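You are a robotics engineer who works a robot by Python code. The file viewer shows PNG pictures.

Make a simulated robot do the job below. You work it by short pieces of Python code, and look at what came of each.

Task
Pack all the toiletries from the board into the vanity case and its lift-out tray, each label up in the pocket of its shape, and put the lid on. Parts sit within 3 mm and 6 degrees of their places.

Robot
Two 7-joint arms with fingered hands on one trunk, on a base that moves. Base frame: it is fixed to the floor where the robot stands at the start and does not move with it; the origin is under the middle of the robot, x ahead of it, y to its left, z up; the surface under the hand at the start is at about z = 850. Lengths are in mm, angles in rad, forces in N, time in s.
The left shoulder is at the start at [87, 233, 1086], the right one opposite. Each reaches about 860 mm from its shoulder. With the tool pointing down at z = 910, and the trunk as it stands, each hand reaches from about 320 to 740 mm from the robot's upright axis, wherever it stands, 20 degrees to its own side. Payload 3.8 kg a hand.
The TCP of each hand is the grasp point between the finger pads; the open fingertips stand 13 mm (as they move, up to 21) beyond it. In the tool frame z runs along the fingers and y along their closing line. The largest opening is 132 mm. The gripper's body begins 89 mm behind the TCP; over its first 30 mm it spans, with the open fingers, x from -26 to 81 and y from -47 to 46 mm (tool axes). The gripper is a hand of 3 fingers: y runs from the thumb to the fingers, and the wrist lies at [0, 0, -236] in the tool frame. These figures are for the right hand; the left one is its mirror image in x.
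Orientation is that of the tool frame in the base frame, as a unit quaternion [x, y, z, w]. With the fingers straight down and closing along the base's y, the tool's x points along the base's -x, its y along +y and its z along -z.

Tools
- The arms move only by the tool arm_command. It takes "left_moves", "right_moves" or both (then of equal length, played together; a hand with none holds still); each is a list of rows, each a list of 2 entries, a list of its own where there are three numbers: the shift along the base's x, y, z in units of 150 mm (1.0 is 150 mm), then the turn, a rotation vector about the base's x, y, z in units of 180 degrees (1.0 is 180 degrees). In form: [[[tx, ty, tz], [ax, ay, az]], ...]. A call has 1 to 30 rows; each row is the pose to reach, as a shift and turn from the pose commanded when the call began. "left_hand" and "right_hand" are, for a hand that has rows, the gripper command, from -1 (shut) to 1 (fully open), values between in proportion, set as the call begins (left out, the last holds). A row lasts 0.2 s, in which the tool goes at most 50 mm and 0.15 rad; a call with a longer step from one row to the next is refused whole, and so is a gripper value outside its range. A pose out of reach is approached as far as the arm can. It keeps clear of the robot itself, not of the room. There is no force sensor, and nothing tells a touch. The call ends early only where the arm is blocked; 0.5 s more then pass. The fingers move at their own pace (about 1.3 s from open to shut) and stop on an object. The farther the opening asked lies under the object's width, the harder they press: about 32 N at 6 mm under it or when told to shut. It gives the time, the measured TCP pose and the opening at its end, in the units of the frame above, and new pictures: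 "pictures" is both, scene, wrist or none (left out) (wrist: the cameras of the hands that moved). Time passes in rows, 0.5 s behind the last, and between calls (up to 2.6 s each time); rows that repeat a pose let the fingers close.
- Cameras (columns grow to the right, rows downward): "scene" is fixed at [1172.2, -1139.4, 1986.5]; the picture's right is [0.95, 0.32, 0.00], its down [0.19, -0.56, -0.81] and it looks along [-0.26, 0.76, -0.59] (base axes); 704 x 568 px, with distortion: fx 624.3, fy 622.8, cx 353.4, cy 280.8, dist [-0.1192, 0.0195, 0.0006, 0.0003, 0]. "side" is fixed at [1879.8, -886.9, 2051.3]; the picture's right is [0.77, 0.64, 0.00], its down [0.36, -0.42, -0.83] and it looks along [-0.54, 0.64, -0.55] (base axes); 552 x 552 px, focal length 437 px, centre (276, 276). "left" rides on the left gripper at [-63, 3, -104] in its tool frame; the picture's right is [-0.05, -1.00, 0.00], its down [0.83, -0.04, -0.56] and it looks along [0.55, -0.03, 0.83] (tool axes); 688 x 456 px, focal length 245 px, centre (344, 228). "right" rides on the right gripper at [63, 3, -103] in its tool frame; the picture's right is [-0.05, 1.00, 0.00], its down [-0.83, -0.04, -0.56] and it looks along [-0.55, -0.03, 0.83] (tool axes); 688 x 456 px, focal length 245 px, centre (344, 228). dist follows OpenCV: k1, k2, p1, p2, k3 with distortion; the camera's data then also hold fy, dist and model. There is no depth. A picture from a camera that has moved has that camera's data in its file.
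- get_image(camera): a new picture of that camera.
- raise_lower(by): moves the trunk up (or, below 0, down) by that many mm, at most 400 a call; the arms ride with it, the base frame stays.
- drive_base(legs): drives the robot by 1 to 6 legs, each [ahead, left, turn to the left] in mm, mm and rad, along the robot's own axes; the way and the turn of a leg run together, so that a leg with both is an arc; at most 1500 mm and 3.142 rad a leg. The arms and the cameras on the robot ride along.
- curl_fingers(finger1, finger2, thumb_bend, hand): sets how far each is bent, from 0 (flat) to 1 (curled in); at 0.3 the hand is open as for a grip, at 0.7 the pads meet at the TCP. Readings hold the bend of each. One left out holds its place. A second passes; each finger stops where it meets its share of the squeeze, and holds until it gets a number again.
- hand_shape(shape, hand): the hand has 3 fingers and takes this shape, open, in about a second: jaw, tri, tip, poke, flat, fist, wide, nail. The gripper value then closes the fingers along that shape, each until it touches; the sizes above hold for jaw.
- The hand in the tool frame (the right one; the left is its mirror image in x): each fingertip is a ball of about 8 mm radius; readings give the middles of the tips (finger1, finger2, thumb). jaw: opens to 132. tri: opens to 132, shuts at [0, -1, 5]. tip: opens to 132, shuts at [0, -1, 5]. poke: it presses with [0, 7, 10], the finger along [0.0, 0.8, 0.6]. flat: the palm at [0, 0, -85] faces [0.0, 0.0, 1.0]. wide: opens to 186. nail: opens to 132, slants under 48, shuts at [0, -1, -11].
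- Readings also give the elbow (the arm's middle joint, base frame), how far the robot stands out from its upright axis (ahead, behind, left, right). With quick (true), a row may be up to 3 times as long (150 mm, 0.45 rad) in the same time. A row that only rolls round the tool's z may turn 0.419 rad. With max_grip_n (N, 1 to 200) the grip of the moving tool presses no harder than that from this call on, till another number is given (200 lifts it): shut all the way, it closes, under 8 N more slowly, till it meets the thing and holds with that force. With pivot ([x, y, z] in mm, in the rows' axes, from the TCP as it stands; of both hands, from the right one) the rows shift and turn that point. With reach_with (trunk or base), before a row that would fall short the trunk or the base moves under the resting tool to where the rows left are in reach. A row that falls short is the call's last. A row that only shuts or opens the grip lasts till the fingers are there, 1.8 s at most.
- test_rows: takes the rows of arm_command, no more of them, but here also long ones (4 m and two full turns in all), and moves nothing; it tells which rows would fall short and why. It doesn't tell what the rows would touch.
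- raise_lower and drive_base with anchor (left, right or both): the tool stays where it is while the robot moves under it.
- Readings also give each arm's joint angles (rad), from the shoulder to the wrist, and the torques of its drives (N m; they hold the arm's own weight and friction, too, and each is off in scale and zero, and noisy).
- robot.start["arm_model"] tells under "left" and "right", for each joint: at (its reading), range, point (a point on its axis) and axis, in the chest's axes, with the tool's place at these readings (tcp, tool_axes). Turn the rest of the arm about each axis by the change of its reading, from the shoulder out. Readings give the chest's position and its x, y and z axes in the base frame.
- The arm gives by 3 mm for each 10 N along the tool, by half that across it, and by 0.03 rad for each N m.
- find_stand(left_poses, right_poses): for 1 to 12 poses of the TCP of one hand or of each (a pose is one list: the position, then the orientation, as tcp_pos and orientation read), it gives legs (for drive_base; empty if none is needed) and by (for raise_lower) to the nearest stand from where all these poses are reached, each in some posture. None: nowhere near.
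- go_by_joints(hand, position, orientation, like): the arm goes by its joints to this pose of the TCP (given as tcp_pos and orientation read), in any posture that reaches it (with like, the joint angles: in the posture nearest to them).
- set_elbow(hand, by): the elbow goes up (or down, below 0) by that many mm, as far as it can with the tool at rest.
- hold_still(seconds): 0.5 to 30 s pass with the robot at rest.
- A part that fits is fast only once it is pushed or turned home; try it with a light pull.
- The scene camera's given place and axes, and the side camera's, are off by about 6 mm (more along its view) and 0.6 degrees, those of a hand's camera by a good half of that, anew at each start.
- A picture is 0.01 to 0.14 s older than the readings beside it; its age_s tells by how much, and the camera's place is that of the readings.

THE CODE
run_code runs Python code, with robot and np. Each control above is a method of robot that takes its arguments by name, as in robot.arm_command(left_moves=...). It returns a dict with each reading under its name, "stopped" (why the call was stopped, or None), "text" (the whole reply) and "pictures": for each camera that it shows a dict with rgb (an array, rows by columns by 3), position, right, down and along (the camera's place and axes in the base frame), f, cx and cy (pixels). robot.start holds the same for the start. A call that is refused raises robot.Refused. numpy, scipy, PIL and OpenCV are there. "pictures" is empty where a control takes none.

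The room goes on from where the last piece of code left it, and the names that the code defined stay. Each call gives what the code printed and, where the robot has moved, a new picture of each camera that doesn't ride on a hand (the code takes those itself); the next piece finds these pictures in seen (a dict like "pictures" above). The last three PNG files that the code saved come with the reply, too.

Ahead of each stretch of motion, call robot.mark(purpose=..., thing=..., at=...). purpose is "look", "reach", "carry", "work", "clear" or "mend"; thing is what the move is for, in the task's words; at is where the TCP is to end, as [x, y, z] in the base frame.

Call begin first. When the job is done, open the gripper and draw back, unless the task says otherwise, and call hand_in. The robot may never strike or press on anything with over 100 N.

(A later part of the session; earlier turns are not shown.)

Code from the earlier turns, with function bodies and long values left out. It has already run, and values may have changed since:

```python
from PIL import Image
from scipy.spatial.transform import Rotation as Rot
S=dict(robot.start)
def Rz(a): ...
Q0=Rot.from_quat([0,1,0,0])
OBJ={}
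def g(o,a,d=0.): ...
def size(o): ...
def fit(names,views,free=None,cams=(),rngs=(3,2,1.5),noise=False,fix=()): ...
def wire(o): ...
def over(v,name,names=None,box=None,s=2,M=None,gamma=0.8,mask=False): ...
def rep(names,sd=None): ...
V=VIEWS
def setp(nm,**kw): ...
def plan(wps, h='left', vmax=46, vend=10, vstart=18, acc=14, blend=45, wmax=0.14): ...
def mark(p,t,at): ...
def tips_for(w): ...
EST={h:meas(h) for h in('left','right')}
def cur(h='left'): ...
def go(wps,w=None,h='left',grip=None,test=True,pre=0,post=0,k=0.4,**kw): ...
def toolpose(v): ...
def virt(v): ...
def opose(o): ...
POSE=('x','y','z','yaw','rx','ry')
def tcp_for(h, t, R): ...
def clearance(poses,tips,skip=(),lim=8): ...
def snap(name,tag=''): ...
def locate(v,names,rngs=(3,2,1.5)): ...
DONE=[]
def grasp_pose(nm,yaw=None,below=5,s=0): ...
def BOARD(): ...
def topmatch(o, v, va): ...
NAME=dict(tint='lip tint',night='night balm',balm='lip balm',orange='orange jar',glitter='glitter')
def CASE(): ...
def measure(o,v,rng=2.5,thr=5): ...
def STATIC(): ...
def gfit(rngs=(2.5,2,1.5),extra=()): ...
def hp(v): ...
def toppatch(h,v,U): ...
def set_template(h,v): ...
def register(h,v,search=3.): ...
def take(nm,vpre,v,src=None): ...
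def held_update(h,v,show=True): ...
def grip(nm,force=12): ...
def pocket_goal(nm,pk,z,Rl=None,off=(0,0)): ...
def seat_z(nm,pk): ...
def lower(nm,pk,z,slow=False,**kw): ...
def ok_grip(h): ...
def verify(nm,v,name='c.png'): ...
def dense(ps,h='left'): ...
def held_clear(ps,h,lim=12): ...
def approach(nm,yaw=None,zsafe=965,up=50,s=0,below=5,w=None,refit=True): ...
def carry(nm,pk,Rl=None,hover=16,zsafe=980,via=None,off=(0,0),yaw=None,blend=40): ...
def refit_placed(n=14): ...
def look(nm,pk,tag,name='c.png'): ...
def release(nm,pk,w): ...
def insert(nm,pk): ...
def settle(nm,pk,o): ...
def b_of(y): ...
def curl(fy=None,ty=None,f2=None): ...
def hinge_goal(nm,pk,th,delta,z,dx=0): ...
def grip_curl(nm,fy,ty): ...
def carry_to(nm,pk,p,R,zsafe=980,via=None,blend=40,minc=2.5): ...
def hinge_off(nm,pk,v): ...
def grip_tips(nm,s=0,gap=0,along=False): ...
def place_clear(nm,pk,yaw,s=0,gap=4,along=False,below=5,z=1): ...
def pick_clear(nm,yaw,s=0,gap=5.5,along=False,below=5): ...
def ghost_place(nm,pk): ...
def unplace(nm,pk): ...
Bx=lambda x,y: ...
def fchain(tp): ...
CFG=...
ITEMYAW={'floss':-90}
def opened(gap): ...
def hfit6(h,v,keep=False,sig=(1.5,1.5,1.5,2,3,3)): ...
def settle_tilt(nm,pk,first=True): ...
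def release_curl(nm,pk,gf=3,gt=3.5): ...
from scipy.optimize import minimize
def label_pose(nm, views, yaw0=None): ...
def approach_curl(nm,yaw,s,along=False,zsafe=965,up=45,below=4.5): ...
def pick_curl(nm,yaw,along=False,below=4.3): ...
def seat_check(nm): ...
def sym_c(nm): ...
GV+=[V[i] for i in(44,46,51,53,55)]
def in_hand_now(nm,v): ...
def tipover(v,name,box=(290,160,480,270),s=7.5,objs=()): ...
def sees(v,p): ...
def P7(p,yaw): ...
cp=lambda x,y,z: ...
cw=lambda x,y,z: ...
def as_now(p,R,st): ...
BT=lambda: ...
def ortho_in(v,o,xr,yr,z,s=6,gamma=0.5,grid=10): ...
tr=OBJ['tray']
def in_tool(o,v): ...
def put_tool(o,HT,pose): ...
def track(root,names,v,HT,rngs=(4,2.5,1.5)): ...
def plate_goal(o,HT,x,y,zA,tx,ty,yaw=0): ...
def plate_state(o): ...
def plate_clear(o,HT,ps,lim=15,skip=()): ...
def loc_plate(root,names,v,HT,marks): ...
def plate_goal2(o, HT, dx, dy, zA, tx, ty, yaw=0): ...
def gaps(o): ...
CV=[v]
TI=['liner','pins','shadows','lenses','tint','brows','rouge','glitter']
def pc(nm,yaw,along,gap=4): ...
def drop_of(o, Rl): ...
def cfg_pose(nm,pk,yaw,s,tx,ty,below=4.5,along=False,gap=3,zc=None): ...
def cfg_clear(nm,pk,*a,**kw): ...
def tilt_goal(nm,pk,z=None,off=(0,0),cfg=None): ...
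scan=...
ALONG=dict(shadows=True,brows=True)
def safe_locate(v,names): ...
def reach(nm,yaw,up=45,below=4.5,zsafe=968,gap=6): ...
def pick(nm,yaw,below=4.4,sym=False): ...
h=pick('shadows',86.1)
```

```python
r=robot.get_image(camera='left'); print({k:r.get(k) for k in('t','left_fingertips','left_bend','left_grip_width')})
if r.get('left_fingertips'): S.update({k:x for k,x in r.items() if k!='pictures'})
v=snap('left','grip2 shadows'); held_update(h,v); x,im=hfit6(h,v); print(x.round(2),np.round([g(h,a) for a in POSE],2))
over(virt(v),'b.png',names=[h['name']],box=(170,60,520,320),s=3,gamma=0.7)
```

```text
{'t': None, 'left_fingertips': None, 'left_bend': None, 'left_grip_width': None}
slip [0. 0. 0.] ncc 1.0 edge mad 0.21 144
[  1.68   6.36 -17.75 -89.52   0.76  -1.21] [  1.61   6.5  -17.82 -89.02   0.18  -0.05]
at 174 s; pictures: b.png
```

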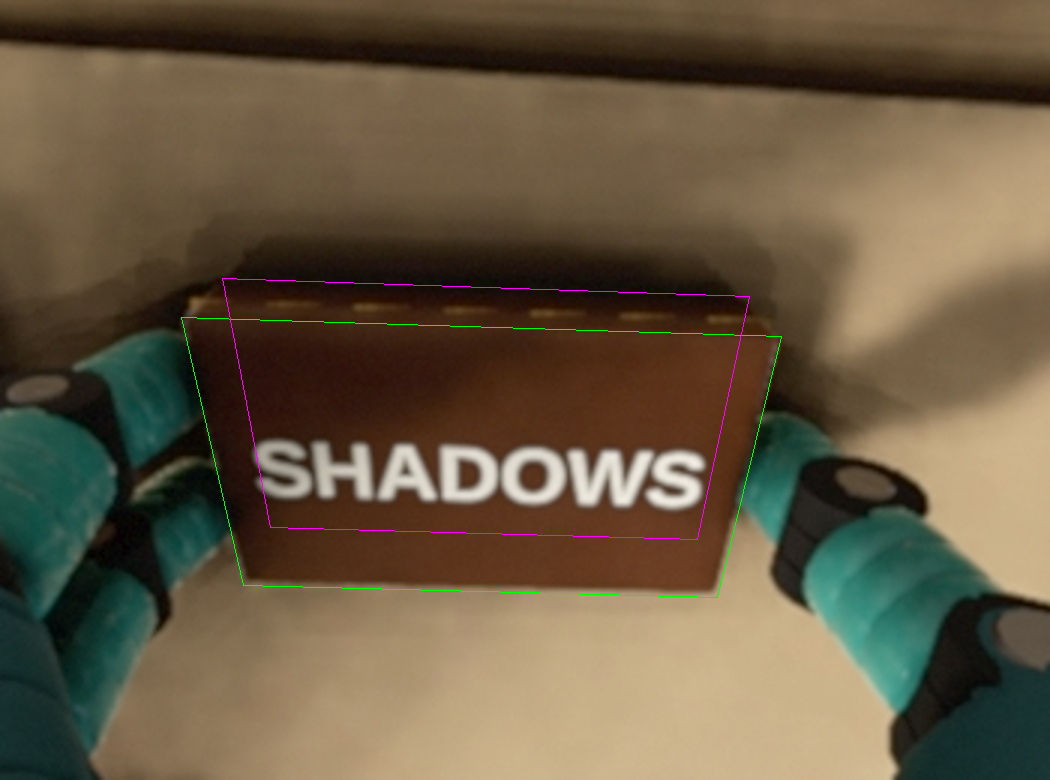

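```python
CFG['shadows']=(-90,6.5,0,0.7)
def carry_in(nm,z=19,off=(0,0),**kw):
    pk='t_'+nm; ps,Rs,zs,drop=tilt_goal(nm,pk); print('seat z',round(zs,1),'drop',round(drop,1),clearance([(ps,Rs)],S['left_fingertips'],lim=8))
    p,R,_,_=tilt_goal(nm,pk,z,off); return carry_to(nm,pk,p,R,**kw)
o=carry_in('shadows',19,(-1.5,0),zsafe=968)
```

```text
seat z 4.4 drop 0.5 {'w2': 2.6, 'tray': 0.3, 'wkey': 6.8}
clear {'w2': 8.6} held {'tray': 11.4}
t=178.3 rows=19 tcp=[ 787.7 -103.1  933.9] err=[1.6 2.2 0.6] rot=[-0.15  0.11  0.27] w=84.5 tips=[[-11.5, 56.5, 4.2], [12.0, 54.9, 5.0], [0.6, -43.3, 7.4]] stop=None
slip [-0.11 -1.06  0.53] ncc 0.975 edge mad 0.42 185
view 106 n 565 mad 0.19 corr [ 0.12 -0.34  0.48  0.09  0.01 -0.01] vs reading [ 0.4 -0.3 -0.1]
view 106 n 565 mad 0.19 corr [ 0.12 -0.34  0.48  0.09  0.01 -0.01] vs reading [ 0.4 -0.3 -0.1]
offset [-0.26 -1.35 19.54] [  -1.22    0.12 -179.17]
at 178 s; pictures: scene, side, c.png
```

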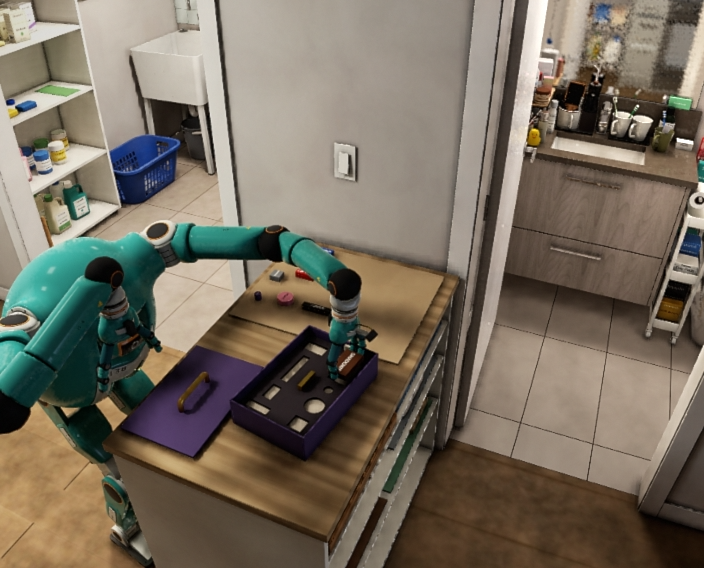

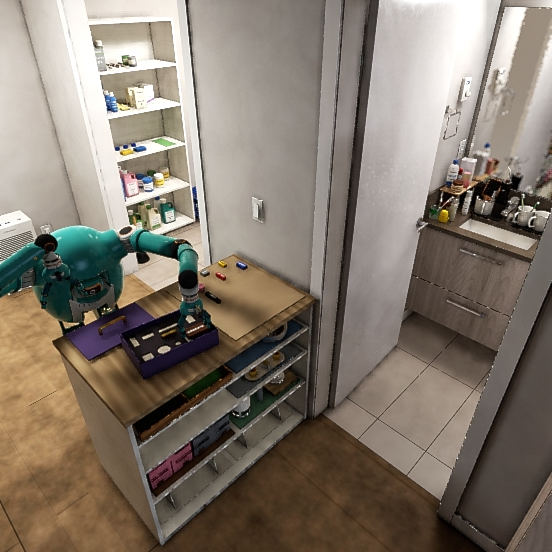

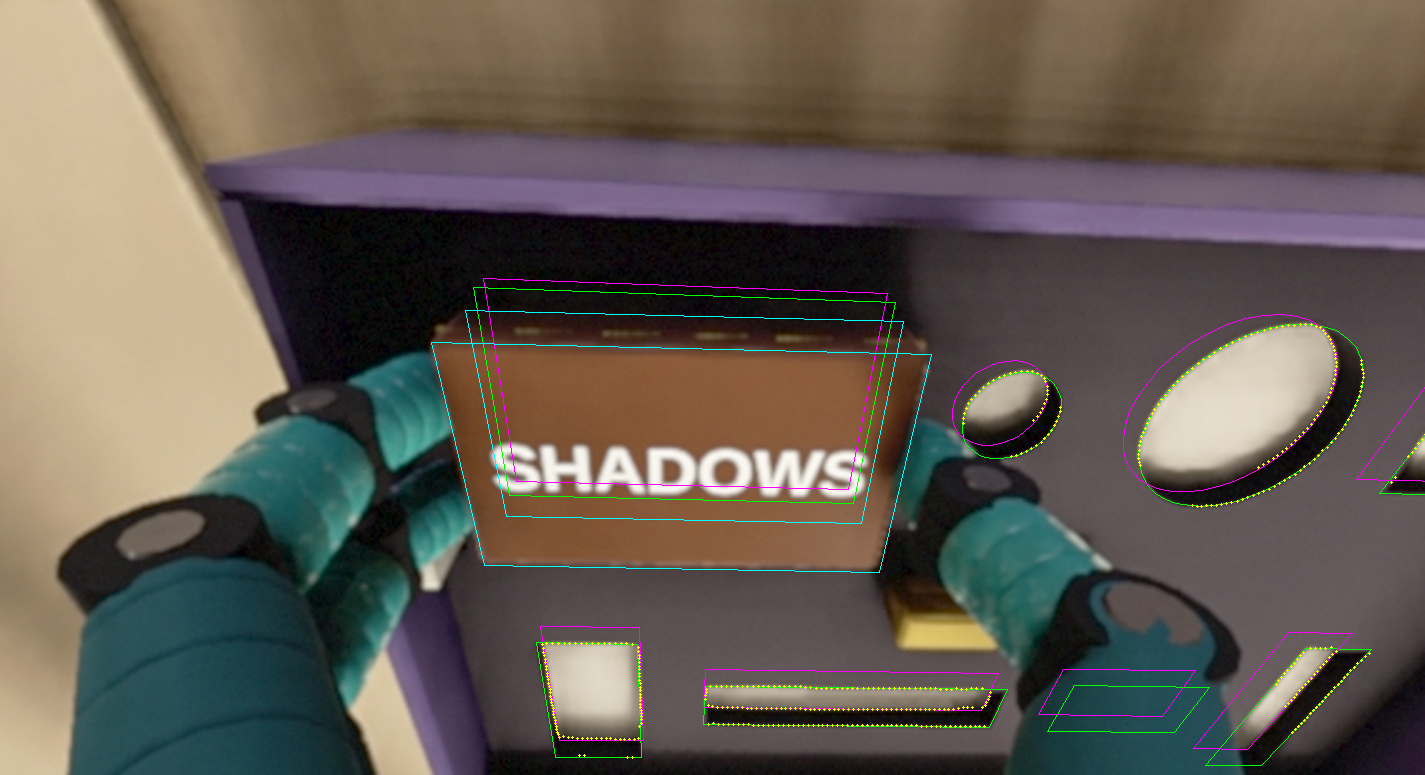

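```python
x,im=hfit6(h,V[-1]); print(x.round(2),np.round([g(h,a) for a in POSE],2)); im.save('c.png')
set_template(h,V[-1])
assert np.abs(x[:3]-[g(h,a) for a in 'xyz']).max()<1.5
o,zs=settle_tilt('shadows','t_shadows')
```

```text
[  2.35   5.93 -16.66 -88.49   0.53   0.67] [  1.5    5.44 -17.82 -88.49   0.18  -0.05]
clear {'w2': 4.7}
t=179.1 rows=2 tcp=[ 786.5 -102.7  926. ] err=[-0.3  0.1  1.4] rot=[-0.15  0.11 -0.01] w=84.5 tips=[[-11.5, 56.5, 4.2], [12.0, 54.9, 5.0], [0.6, -43.3, 7.4]] stop=None
slip [0. 0. 0.] ncc 1.0 edge mad 0.56 182
view 107 n 591 mad 0.16 corr [-0.41 -0.86 -0.13  0.07 -0.04  0.16] vs reading [0.5 0.4 0.2]
offset [ 0.56 -0.11 11.93] [  -1.21    0.18 -179.95]
seat z 4.2 clear {'w2': 2.6, 'tray': 0.3}
t=179.9 rows=2 tcp=[ 785.6 -103.5  922.3] err=[-1.2 -0.7  3.8] rot=[-0.35 -0.55  0.23] w=84.8 tips=[[-11.5, 56.5, 4.2], [11.9, 56.3, 4.7], [0.6, -43.3, 7.4]] stop=None
slip [0.3  0.16 0.15] ncc 0.994 edge mad 1.29 182
view 108 n 576 mad 0.2 corr [1.31 0.16 0.14 0.19 0.01 0.09] vs reading [-0.2  0.3 -1.1]
offset [-0.57  0.86  6.93] [  -1.23   -0.68 -179.69]
low edge over floor 6.4 high edge 7.4
at 180 s; pictures: scene, side, c.png, a.png, b.png
```

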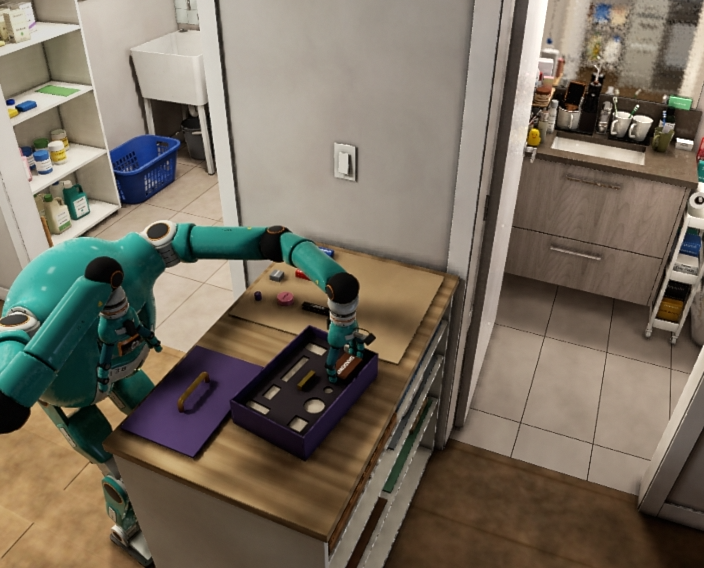

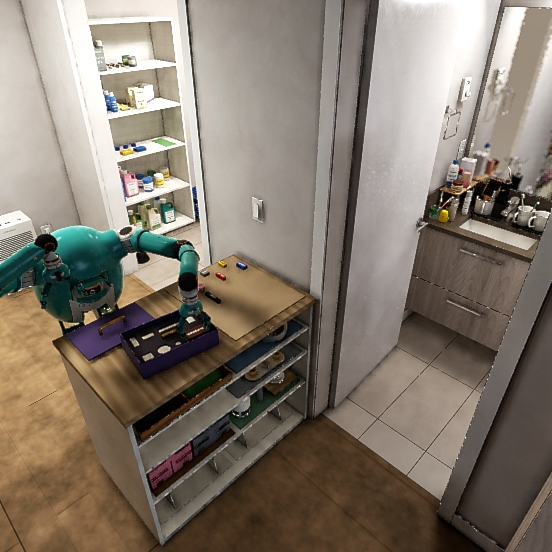

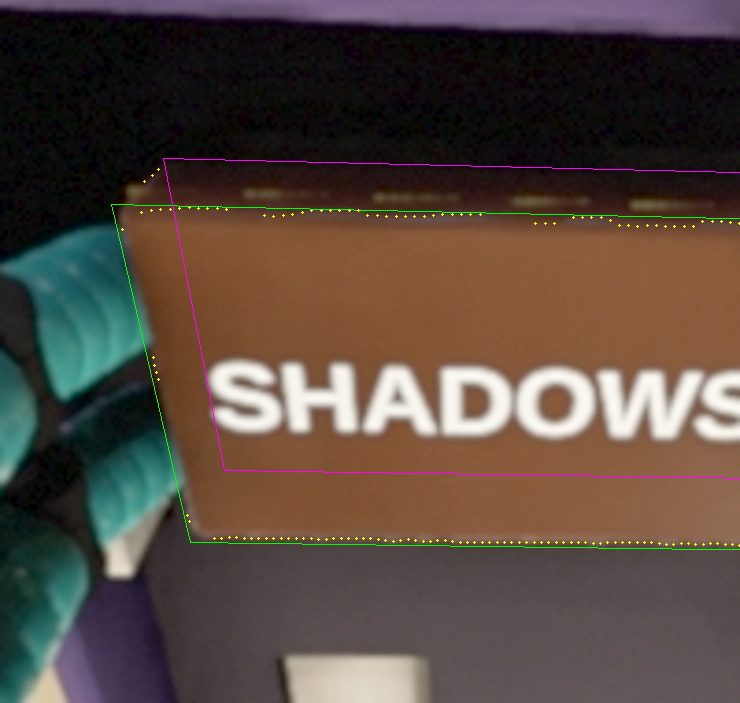

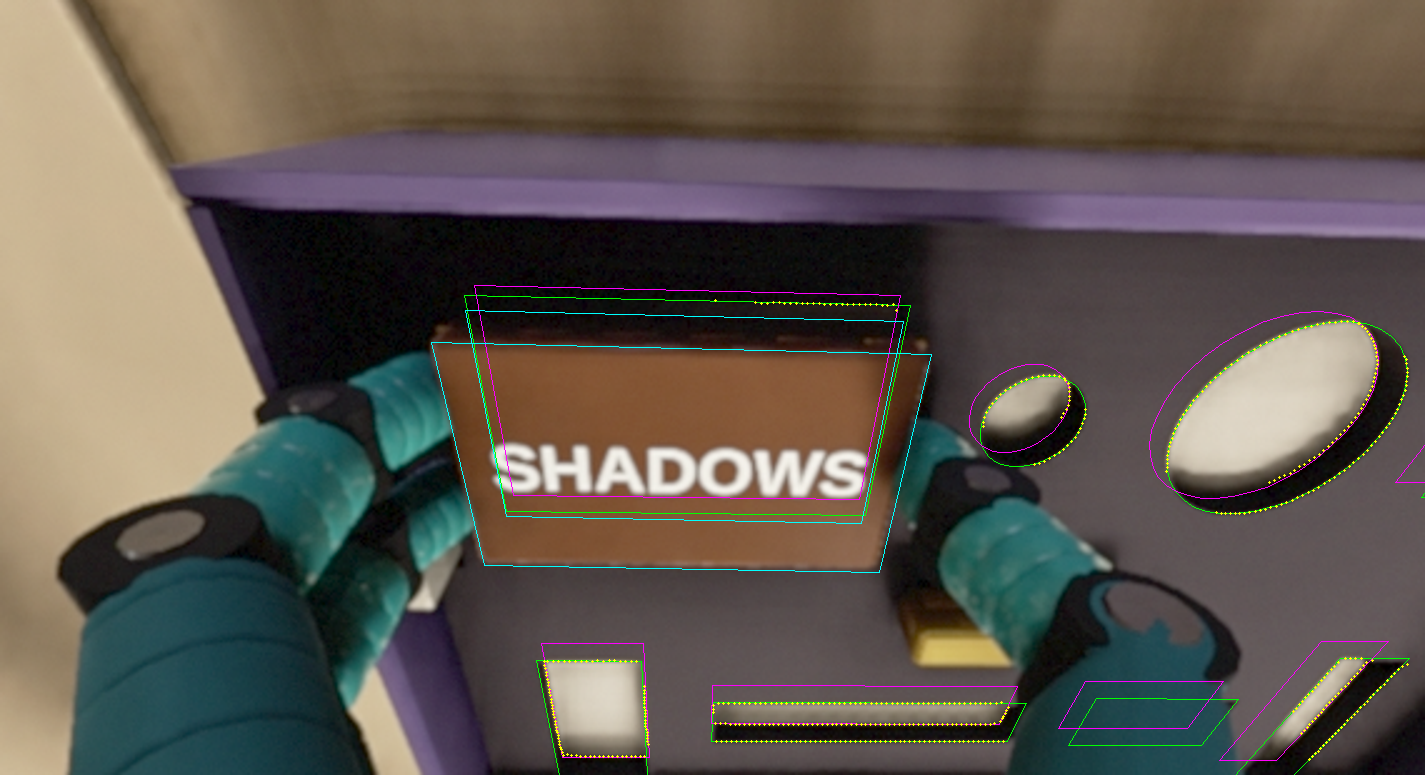

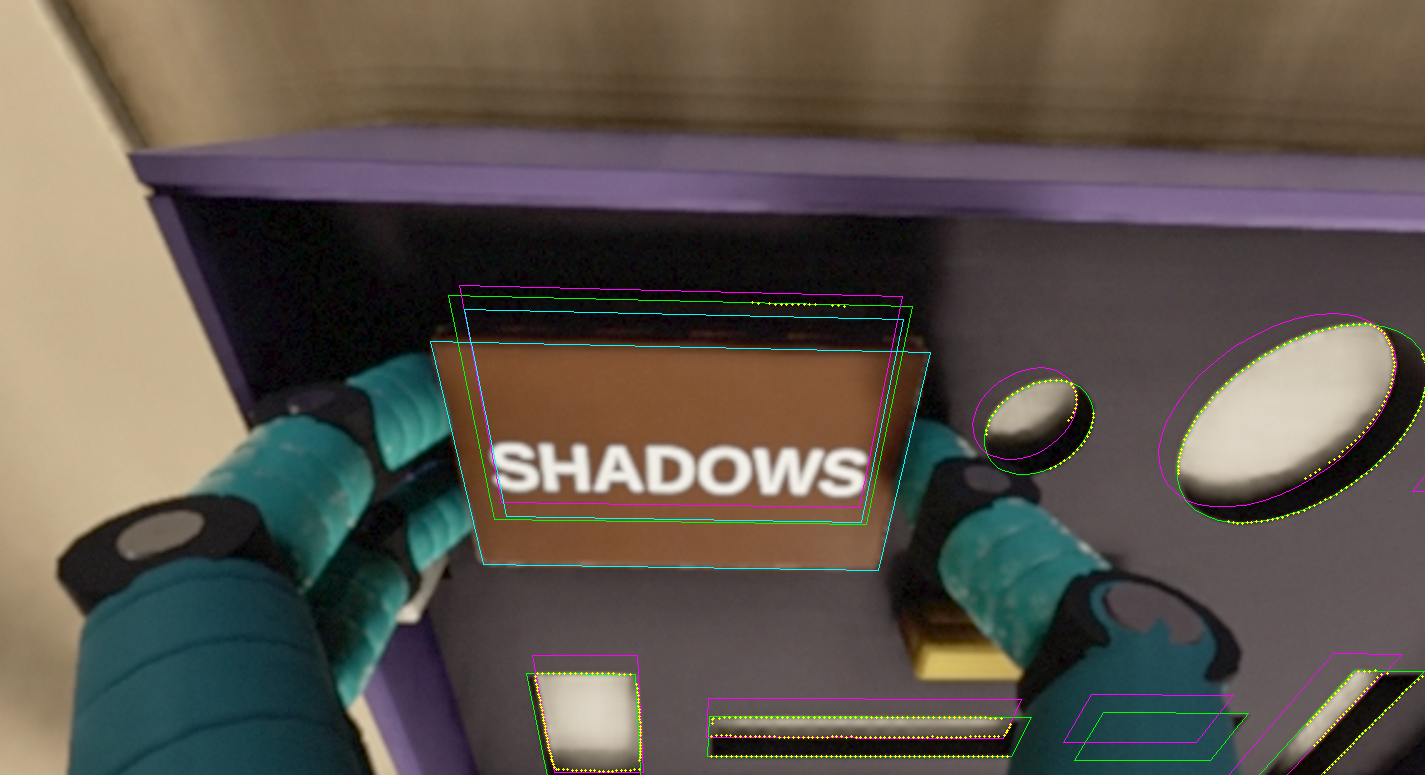

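```python
def change6(h,va,vb):
    x0=np.array([g(h,a) for a in POSE]); T=toppatch(h,va,h['TU']); T=T-T.mean(); T/=np.linalg.norm(T)
    def f(d):
        setp(h['name'],**dict(zip(POSE,x0+d))); p=toppatch(h,vb,h['TU']); p=p-p.mean(); return -p@T/np.linalg.norm(p)
    r=minimize(f,np.zeros(6),method='Nelder-Mead',options=dict(maxfev=2500,xatol=0.005,fatol=1e-7,initial_simplex=np.vstack([np.zeros(6),np.eye(6)*0.7])))
    f(np.zeros(6)); return r.x.round(2),round(-r.fun,4)
print('grip->over',change6(h,V[105],V[106])); print('over->low',change6(h,V[106],V[107])); print('low->in',change6(h,V[107],V[108]))
pt,Rt=toolpose(V[108]); tt,Rtr=opose(tr); print('tips over tray top',(Rtr.inv().apply(Rt.apply(S['left_fingertips'])+pt-tt)-[0,0,g(tr,'H')]).round(1))
print(clearance([(pt,Rt)],S['left_fingertips'],lim=10)); print(S['left_joint torques'])
a=over(V[107],None,names=[],box=(130,130,480,290),s=4,gamma=0.45); b=over(V[108],None,names=[],box=(130,130,480,290),s=4,gamma=0.45)
I=Image.new('RGB',(a.width,2*a.height)); I.paste(a,(0,0)); I.paste(b,(0,a.height)); I.save('a.png')
```

```text
grip->over (array([ 0.46, -0.77,  0.17, -0.19,  1.19, -1.57]), np.float64(0.9794))
over->low (array([ 0.  ,  0.  , -0.  , -0.  ,  0.  , -0.01]), np.float64(0.9998))
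low->in (array([-0.09,  0.08,  0.19,  0.3 , -0.31,  1.63]), np.float64(0.9966))
tips over tray top [[ 65.  137.9  12.7]
 [ 41.6 138.3  12. ]
 [ 50.5  38.4  11.1]]
{'w2': 3.5, 'tray': 3.1, 'wkey': 6.7}
[13.83, 4.48, 4.05, 0.15, 0.02, 0.31, -0.04]
at 180 s; pictures: a.png
```

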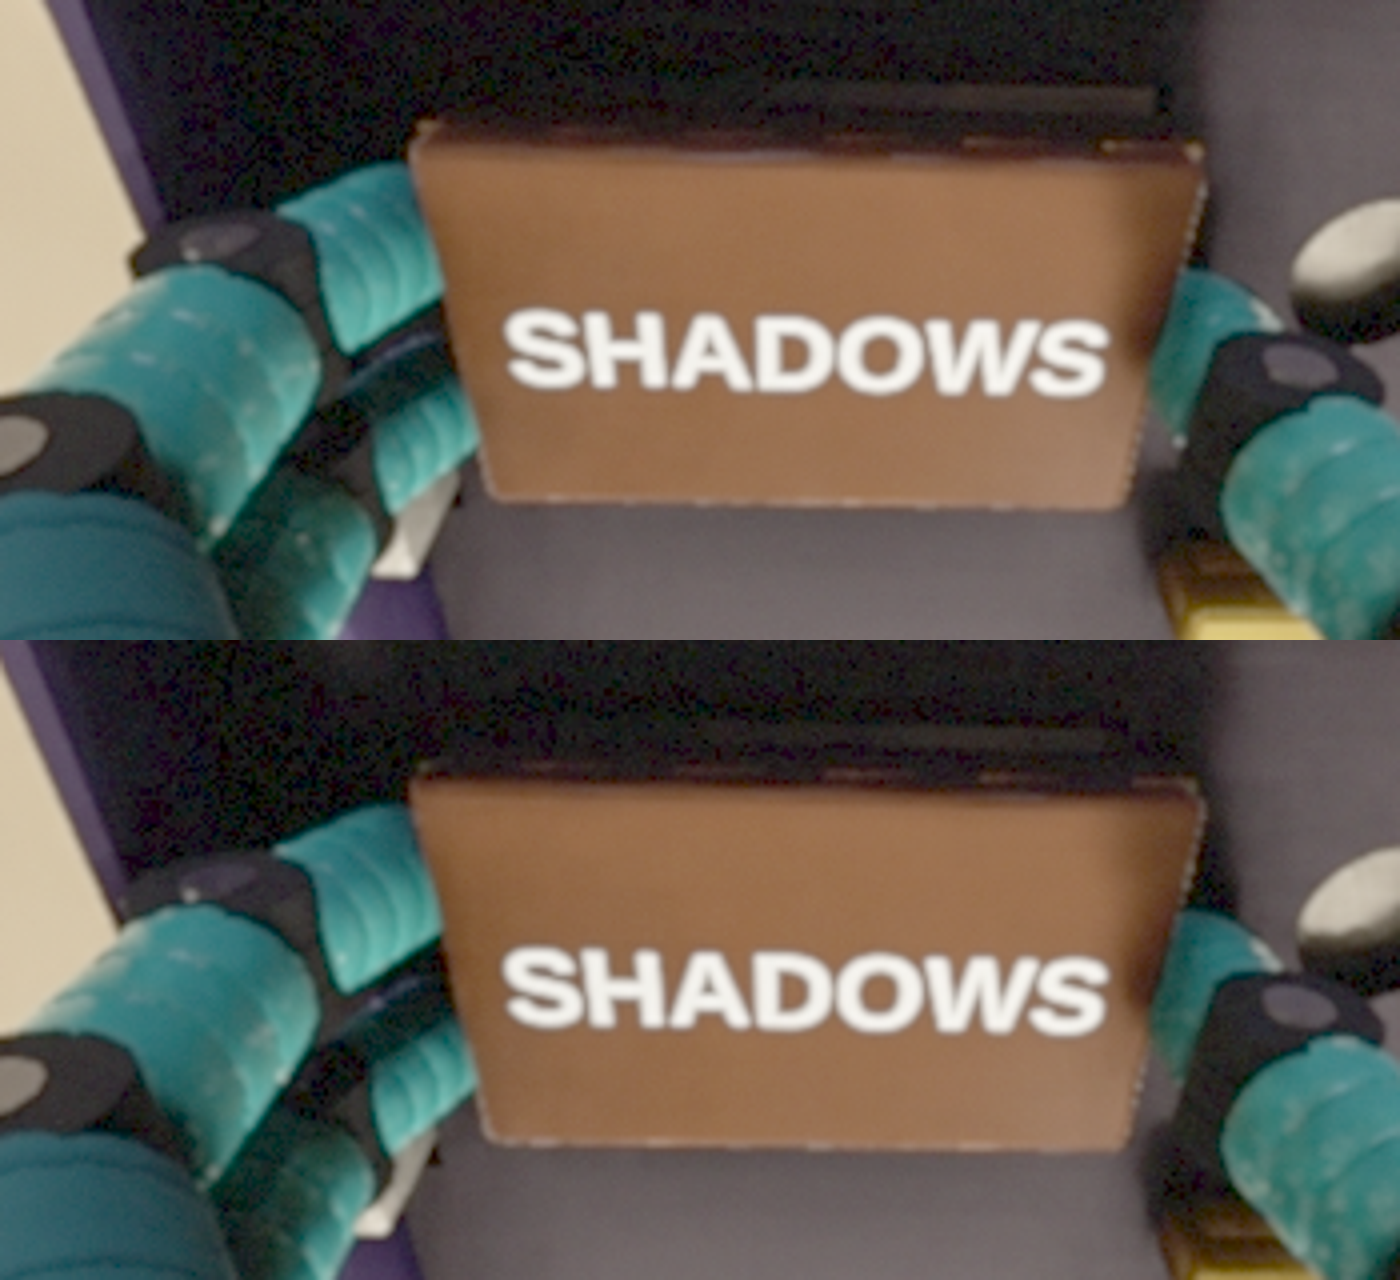

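```python
pt,Rt=toolpose(V[108]); EST['left']=(pt-[0,0,2.2],Rt)
setp('h_shadows',z=-17.5,rx=0.9,ry=0); CFG['shadows']=(-90,6.5,0,0.5)
off=(0.1,-0.5); p1,R1,_,_=tilt_goal('shadows','t_shadows',8.3,off); ps,Rs,zs,drop=tilt_goal('shadows','t_shadows',None,off); print(zs)
mark('mend','shadows',ps); go([(p1,R1,1),(ps,Rs)],vmax=3,vend=3,vstart=4)
o=look('shadows','t_shadows','in','b.png'); print(change6(h,V[107],V[-1])); print(S['left_joint torques'])
```

```text
4.122753378721916
t=180.8 rows=3 tcp=[ 786.1 -102.4  921.1] err=[-0.9  0.3  3. ] rot=[-0.08  0.19 -0.2 ] w=84.4 tips=[[-12.1, 54.8, 5.0], [11.0, 55.2, 5.5], [0.2, -44.3, 7.2]] stop=None
slip [ 0.08 -0.43 -0.54] ncc 0.994 edge mad 1.0 184
view 109 n 561 mad 0.16 corr [0.31 0.12 0.52 0.14 0.   0.08] vs reading [ 0.2 -0.3 -0.6]
offset [-0.47  0.13  6.46] [  0.97  -0.42 179.31]
(array([-0.14, -0.47,  0.12,  0.13, -0.11,  1.32]), np.float64(0.9979))
[14.18, 4.5, 3.84, -0.26, -0.23, -0.28, 0.06]
at 181 s; pictures: scene, side, b.png
```

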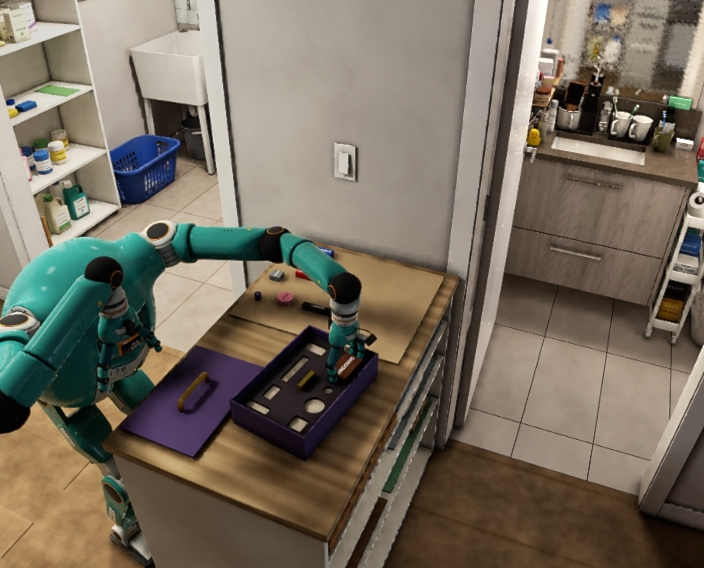

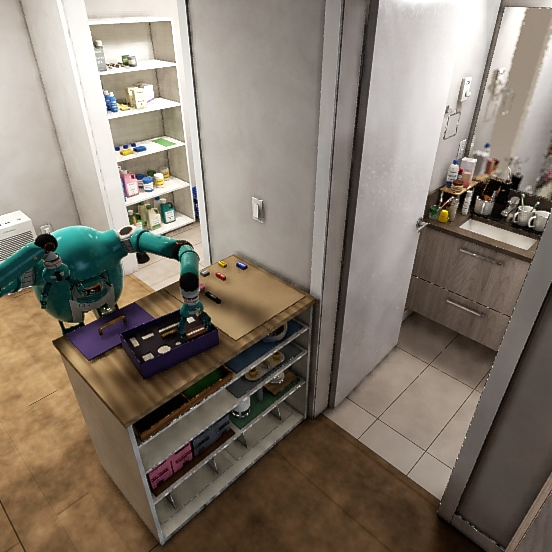

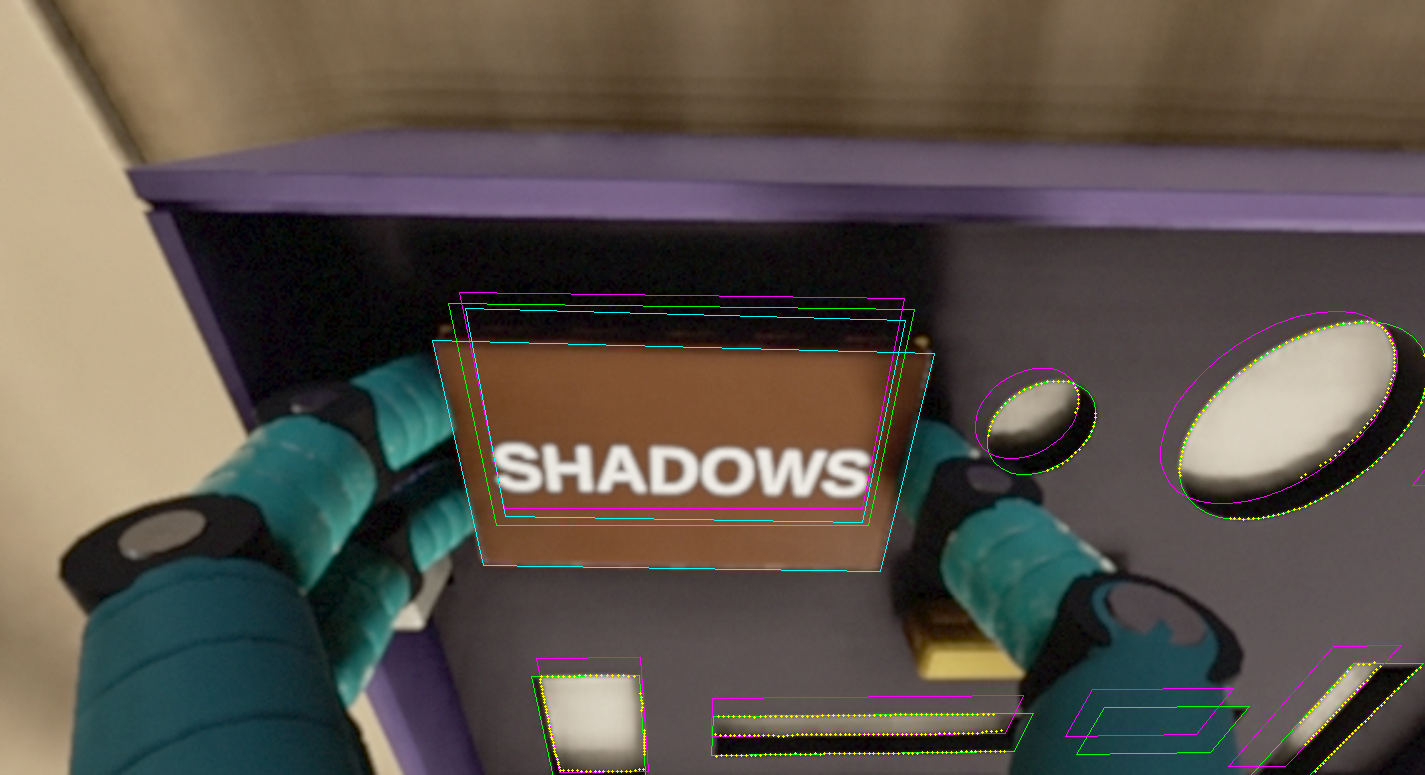

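```python
pt,Rt=toolpose(V[109]); EST['left']=(pt-[0,0,1.0],Rt); th=Rt.apply(S['left_fingertips'][2])+pt+[0,0,-8]
tp,Rp=opose(OBJ['t_shadows']); dR=Rot.from_rotvec(Rp.apply(np.radians([0,1.9,0.5])))
p=th+dR.apply(pt-th)+Rp.apply([0.3,-0.2,-0.3]); R=dR*Rt; print(clearance([(p,R)],S['left_fingertips'],lim=8))
mark('carry','shadows',p); go([(p,R)],vmax=3,vend=3,vstart=4,wmax=0.02)
o=look('shadows','t_shadows','in','b.png'); print(change6(h,V[107],V[-1])); print(S['left_joint torques'])
pt,Rt=toolpose(V[-1]); print('corners',Rp.inv().apply((Rt*Q0.inv()).apply(wire(h)[1][:4])+pt-tp).round(1))
```

```text
{'w2': 1.2, 'tray': -1.5, 'wkey': 6.7}
t=181.5 rows=2 tcp=[ 786.4 -102.3  921.3] err=[ 0.1 -0.4  2.6] rot=[ 1.   -0.74 -0.09] w=84.7 tips=[[-12.1, 54.8, 5.0], [11.0, 55.2, 5.5], [0.2, -44.3, 7.2]] stop=None
slip [-0.1  -0.15  0.17] ncc 0.997 edge mad 0.88 182
view 110 n 567 mad 0.16 corr [-0.85 -1.16  0.44  0.07  0.09  0.09] vs reading [ 0.4 -0.  -0.4]
offset [-0.33 -0.3   6.83] [  1.97   0.41 179.89]
(array([-0.07, -0.49,  0.13, -0.01,  0.41,  0.81]), np.float64(0.9983))
[11.87, 3.87, 2.54, -0.11, 0.1, 0.04, 0.11]
corners [[-42.7 -24.8   7.9]
 [-42.6  24.3   7.6]
 [ 42.   24.2   5.8]
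 [ 42.  -24.9   6. ]]
at 182 s; pictures: scene, side, b.png
```

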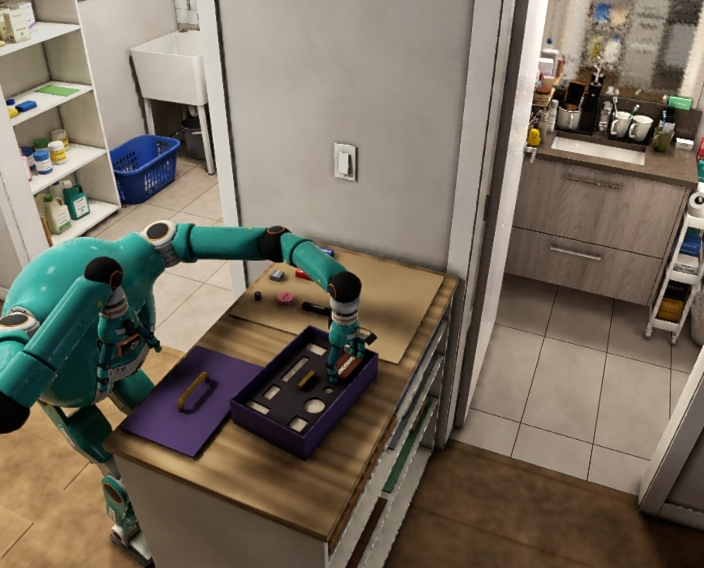

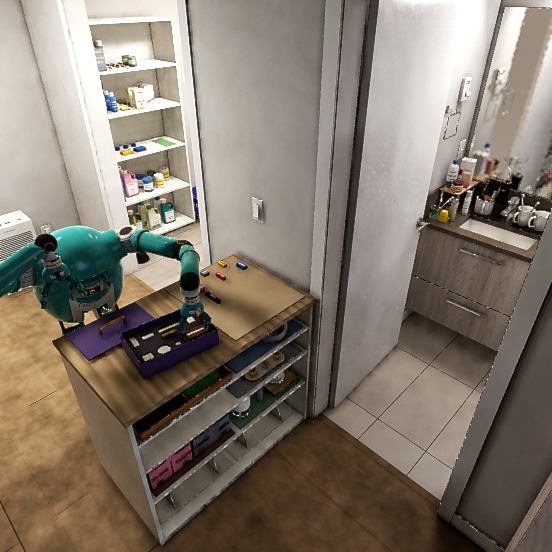

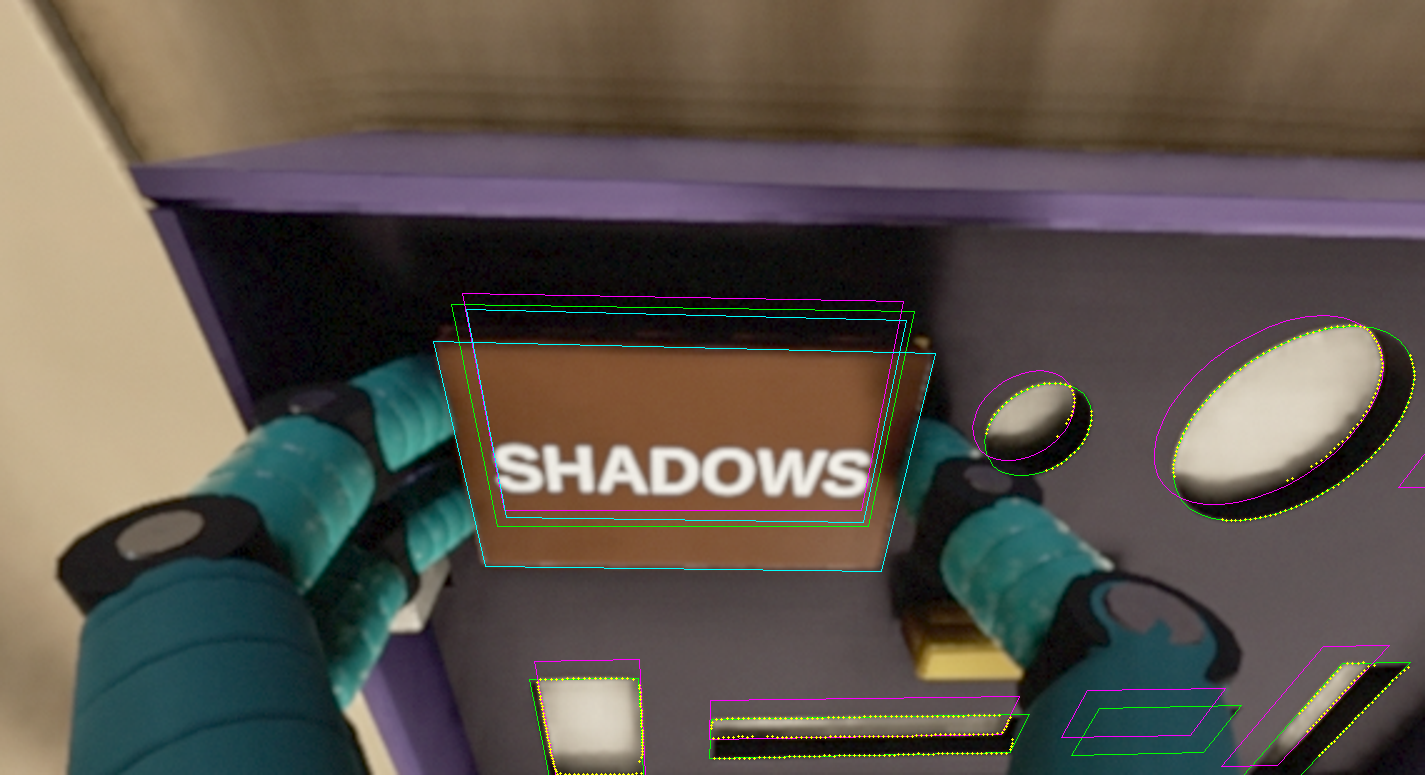

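```python
for i in (108,109,110):
    pt,Rt=toolpose(V[i]); print(i,'tips over tray top',(Rtr.inv().apply(Rt.apply(V[i]['tips'])+pt-tt)-[0,0,g(tr,'H')])[:,2].round(1),clearance([(pt,Rt)],V[i]['tips'],lim=6))
pt,Rt=toolpose(V[110]); EST['left']=(pt,Rt); mark('clear','shadows',pt)
go([(pt+[0,0,1.8],Rot.from_rotvec(Rp.apply(np.radians([0,-0.7,0])))*Rt)],vmax=4,vend=4,vstart=6); EST['left']=(pt,Rt)
release_curl('shadows','t_shadows',1.5,3.5); seat_check('shadows')
```

```text
108 tips over tray top [12.7 12.  11.1] {'w2': 3.5, 'tray': 3.1}
109 tips over tray top [10.5 10.1 11. ] {'w2': 2.8, 'tray': 2.1}
110 tips over tray top [10.4  9.8 11.9] {'w2': 2.2, 'tray': 1.8}
t=182.0 rows=1 tcp=[ 785.9 -103.6  920.1] err=[-0.9 -1.3 -2.6] rot=[-0.22  0.24 -0.13] w=85.2 tips=[[-12.7, 56.2, 5.5], [11.0, 55.2, 5.5], [0.2, -44.3, 7.2]] stop=None
t=183.2 tcp=[784.7, -100.6, 920.6] w=110.0 tips=[[-12.4, 61.5, 4.8], [11.5, 56.8, 5.0], [0.4, -63.7, 5.4]] bend=[0.38, 0.41, 0.37] stop=None
view 111 n 546 mad 0.18 corr [ 0.75 -1.5  -0.12  0.11 -0.02  0.04] vs reading [ 1.9 -1.2 -0.5]
seated? shadows top off [ 1.1 -1.5  1.4] yaw/tilt [-0.2  0.4 -0.3] edges 227
shadows seated fit [ 0.8 -1.5  0.2] ncc 0.993 | free [ 0.4 -1.8  0.   0.8 -1.1  1.1] ncc 0.997
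at 183 s; pictures: scene, side, c.png
```

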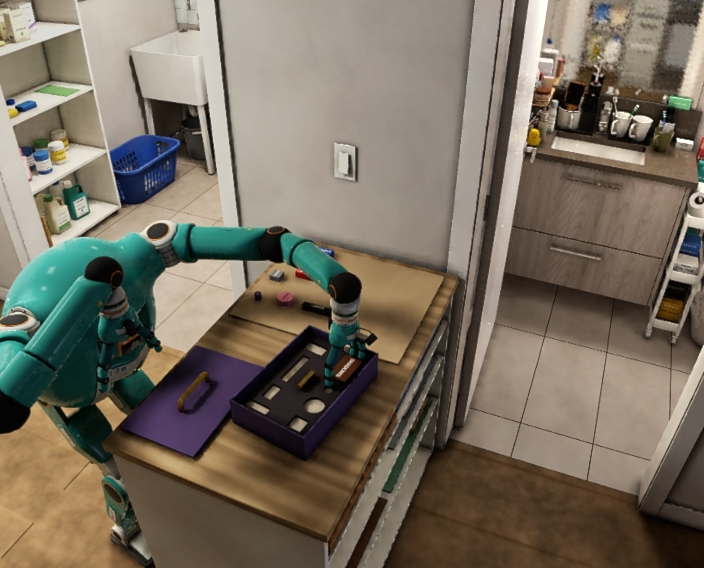

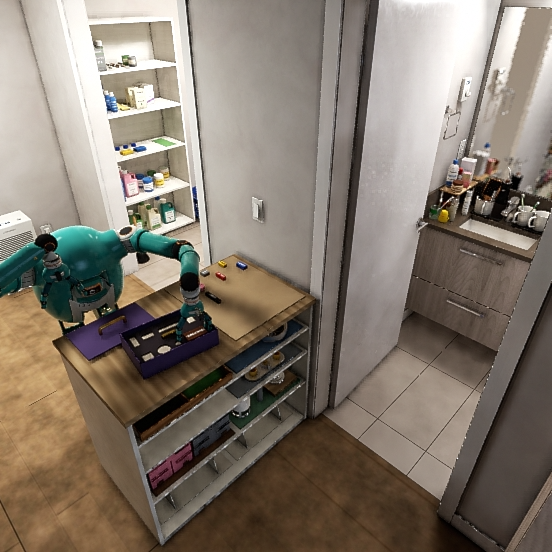

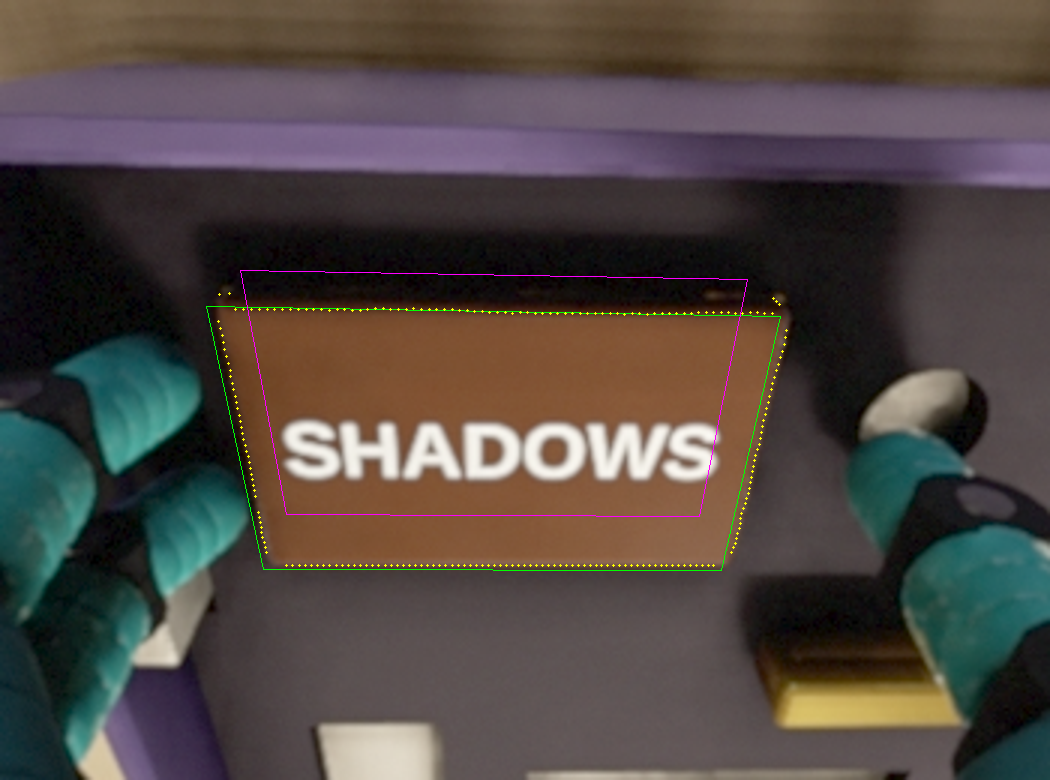

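```python
TIPR=10.3
def tilt_goal(nm,pk,z=None,off=(0,0),cfg=None):
    yaw,s,tx,ty=cfg or CFG[nm]; h=OBJ['h_'+nm]; tp,Rp=opose(OBJ[pk]); T=Rot.from_rotvec(np.radians([tx,ty,0]))
    Rl=T*(Rz(yaw+g(h,'yaw')) if h['kind']=='cyl' else Rz(yaw+ITEMYAW.get(nm,0))); Rg=Rp*Rl
    drop=drop_of(h,Rl); seat=z is None; off=np.array(off)+OFF.get(nm,(0,0))
    if seat: z=1+drop
    for it in range(2):
        lean=T.apply([0,0,1.])[:2]*(max(0,g(OBJ[pk],'H')-z)/2 if seat else 0)
        p,R=tcp_for(h,tp+Rp.apply([off[0]-lean[0],off[1]-lean[1],z]),Rg)
        if not seat: break
        lo=(R.apply(np.array(S['left_fingertips']))+p)[:,2].min()-TIPR-(tp[2]+g(OBJ[pk],'H'))
        if lo<0: p=p+[0,0,-lo]; z+=-lo
    return p,R,z,drop
OFF={}
CFG.update(tint=(0,-15,-10,0),lenses=(0,15,7,0),brows=(90,-18,0,-3),pins=(0,0,4,0))
def reach(nm,yaw,up=45,below=4.1,zsafe=972,gap=5.5,tilt=None):
    al=ALONG.get(nm,False); s=CFG[nm][1]; tips,c=grip_tips(nm,s,gap,al); w=None if s else 2*(tips[0][1]-8)
    p,R=grasp_pose(nm,yaw,below,-c); hv=p+[0,0,up]; p0,R0=cur()
    if tilt is not None: R=tilt*R
    if w and p0[2]<950:
        top=[((p0[0],p0[1],p0[2]+32),R0)]; print('lift',clearance(dense(plan(top)),S['left_fingertips'],lim=4,skip=['tray']))
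        mark('clear',NAME.get(DONE[-1],DONE[-1]),top[0][0]); go(top,vstart=14,vend=25); p0,R0=cur()
        v=snap('left','out'); CV.append(v); locate(v,CASE()); verify(DONE[-1],v,None)
    wps=([((p0[0],p0[1],zsafe),R0,25)] if p0[2]<zsafe-12 else [])+[((hv[0],hv[1],max(zsafe,hv[2]+15)),R,45),(hv,R)]
    cl=clearance(dense(plan(wps))[1:],tips_for(w) if w else S['left_fingertips'],lim=8,skip=['tray']); print('w',w,'clear',cl); assert min(list(cl.values())+[9])>-0.5
    mark('reach',NAME.get(nm,nm),hv); go(wps,w=w,grip=10)
    if s: curl(tips[0][1],-tips[2][1])
    v=snap('left','hover '+nm); safe_locate(v,BOARD()); GV.append(v); o=OBJ[nm]
    ks=[k for a,k in o['k'].items() if k not in('zb','byaw')]; M,sd=fit([nm],GV,free=ks,rngs=(3,2,1.5)); rep([nm]); M=locate(v,BOARD())
    over(v,'c.png',names=BOARD(),s=2.1,M=M,gamma=0.7)
def pick(nm,yaw,below=4.1,tilt=None):
    al=ALONG.get(nm,False); o=OBJ[nm]; tp_=S['left_fingertips']; t0,c0=grip_tips(nm,0,0,al); ft=t0[0][1]-c0; th=c0-t0[2][1]; sym=CFG[nm][1]==0
    c=c0 if sym else ((tp_[0][1]+tp_[1][1])/2-ft+tp_[2][1]+th)/2
    p,R=grasp_pose(nm,yaw,below,-c)
    if tilt is not None: q=p+R.apply([0,c,4.6]); R=tilt*R; p=q-R.apply([0,c,4.6])
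    va=V[-1]; cl=clearance(plan([(p,R)])[1:],tp_,lim=8); print('clear',cl); assert min(list(cl.values())+[9])>2.5
    mark('reach',NAME.get(nm,nm),p); go([(p,R)],vmax=28,vend=7)
    v=snap('left','pre '+nm); M=locate(v,BOARD()); M=[m for m in M if m['o'] is o]; tm=topmatch(o,v,va)
    d=EST['left'][0]-v['tcp']; ih=in_hand_now(nm,v); print('match',round(tm,2),'in hand',ih.round(1),'tips under top',round(ih[2]+g(o,'H')+4.6,1))
    over(v,'a.png',names=[nm],box=(170,60,520,320),s=3,M=M,gamma=0.7)
    assert np.abs(d).max()<4.5 and sum(len(m['U']) for m in M)>25 and tm>0.85 and ih[2]+g(o,'H')+4.6>2.6,'not where expected'
    if sym: return grip(nm,10)
    return grip_curl(nm,ih[1]+ft-9,th-ih[1]-9)
reach('lenses',-3.9)
```

```text
w None clear {'w2': 3.0}
t=187.3 rows=18 tcp=[526.2 412.9 921.3] err=[ 0.8 -1.2 -1. ] rot=[-0.57  0.25 -0.11] w=95.8 tips=[[-11.9, 59.0, 5.0], [11.7, 58.3, 5.4], [0.1, -51.2, 3.9]] stop=None
t=188.5 tcp=[526.3, 412.8, 921.3] w=54.1 tips=[[-11.2, 42.9, 4.8], [12.4, 42.8, 5.0], [-0.4, -24.6, 5.4]] bend=[0.49, 0.49, 0.61] stop=None
view 112 n 498 mad 0.46 corr [-0.77  0.14 -0.32 -0.11  0.03  0.02] vs reading [-0.   1.1 -1.2]
lenses    x=526.4 y=428.9 z=856.6 yaw=-3.9 L=57.2 W=28.5 H=20.0
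view 112 n 497 mad 0.4 corr [-0.77 -0.01 -0.42 -0.1   0.05  0.01] vs reading [-0.   0.9 -1.3]
at 188 s; pictures: scene, side, c.png
```

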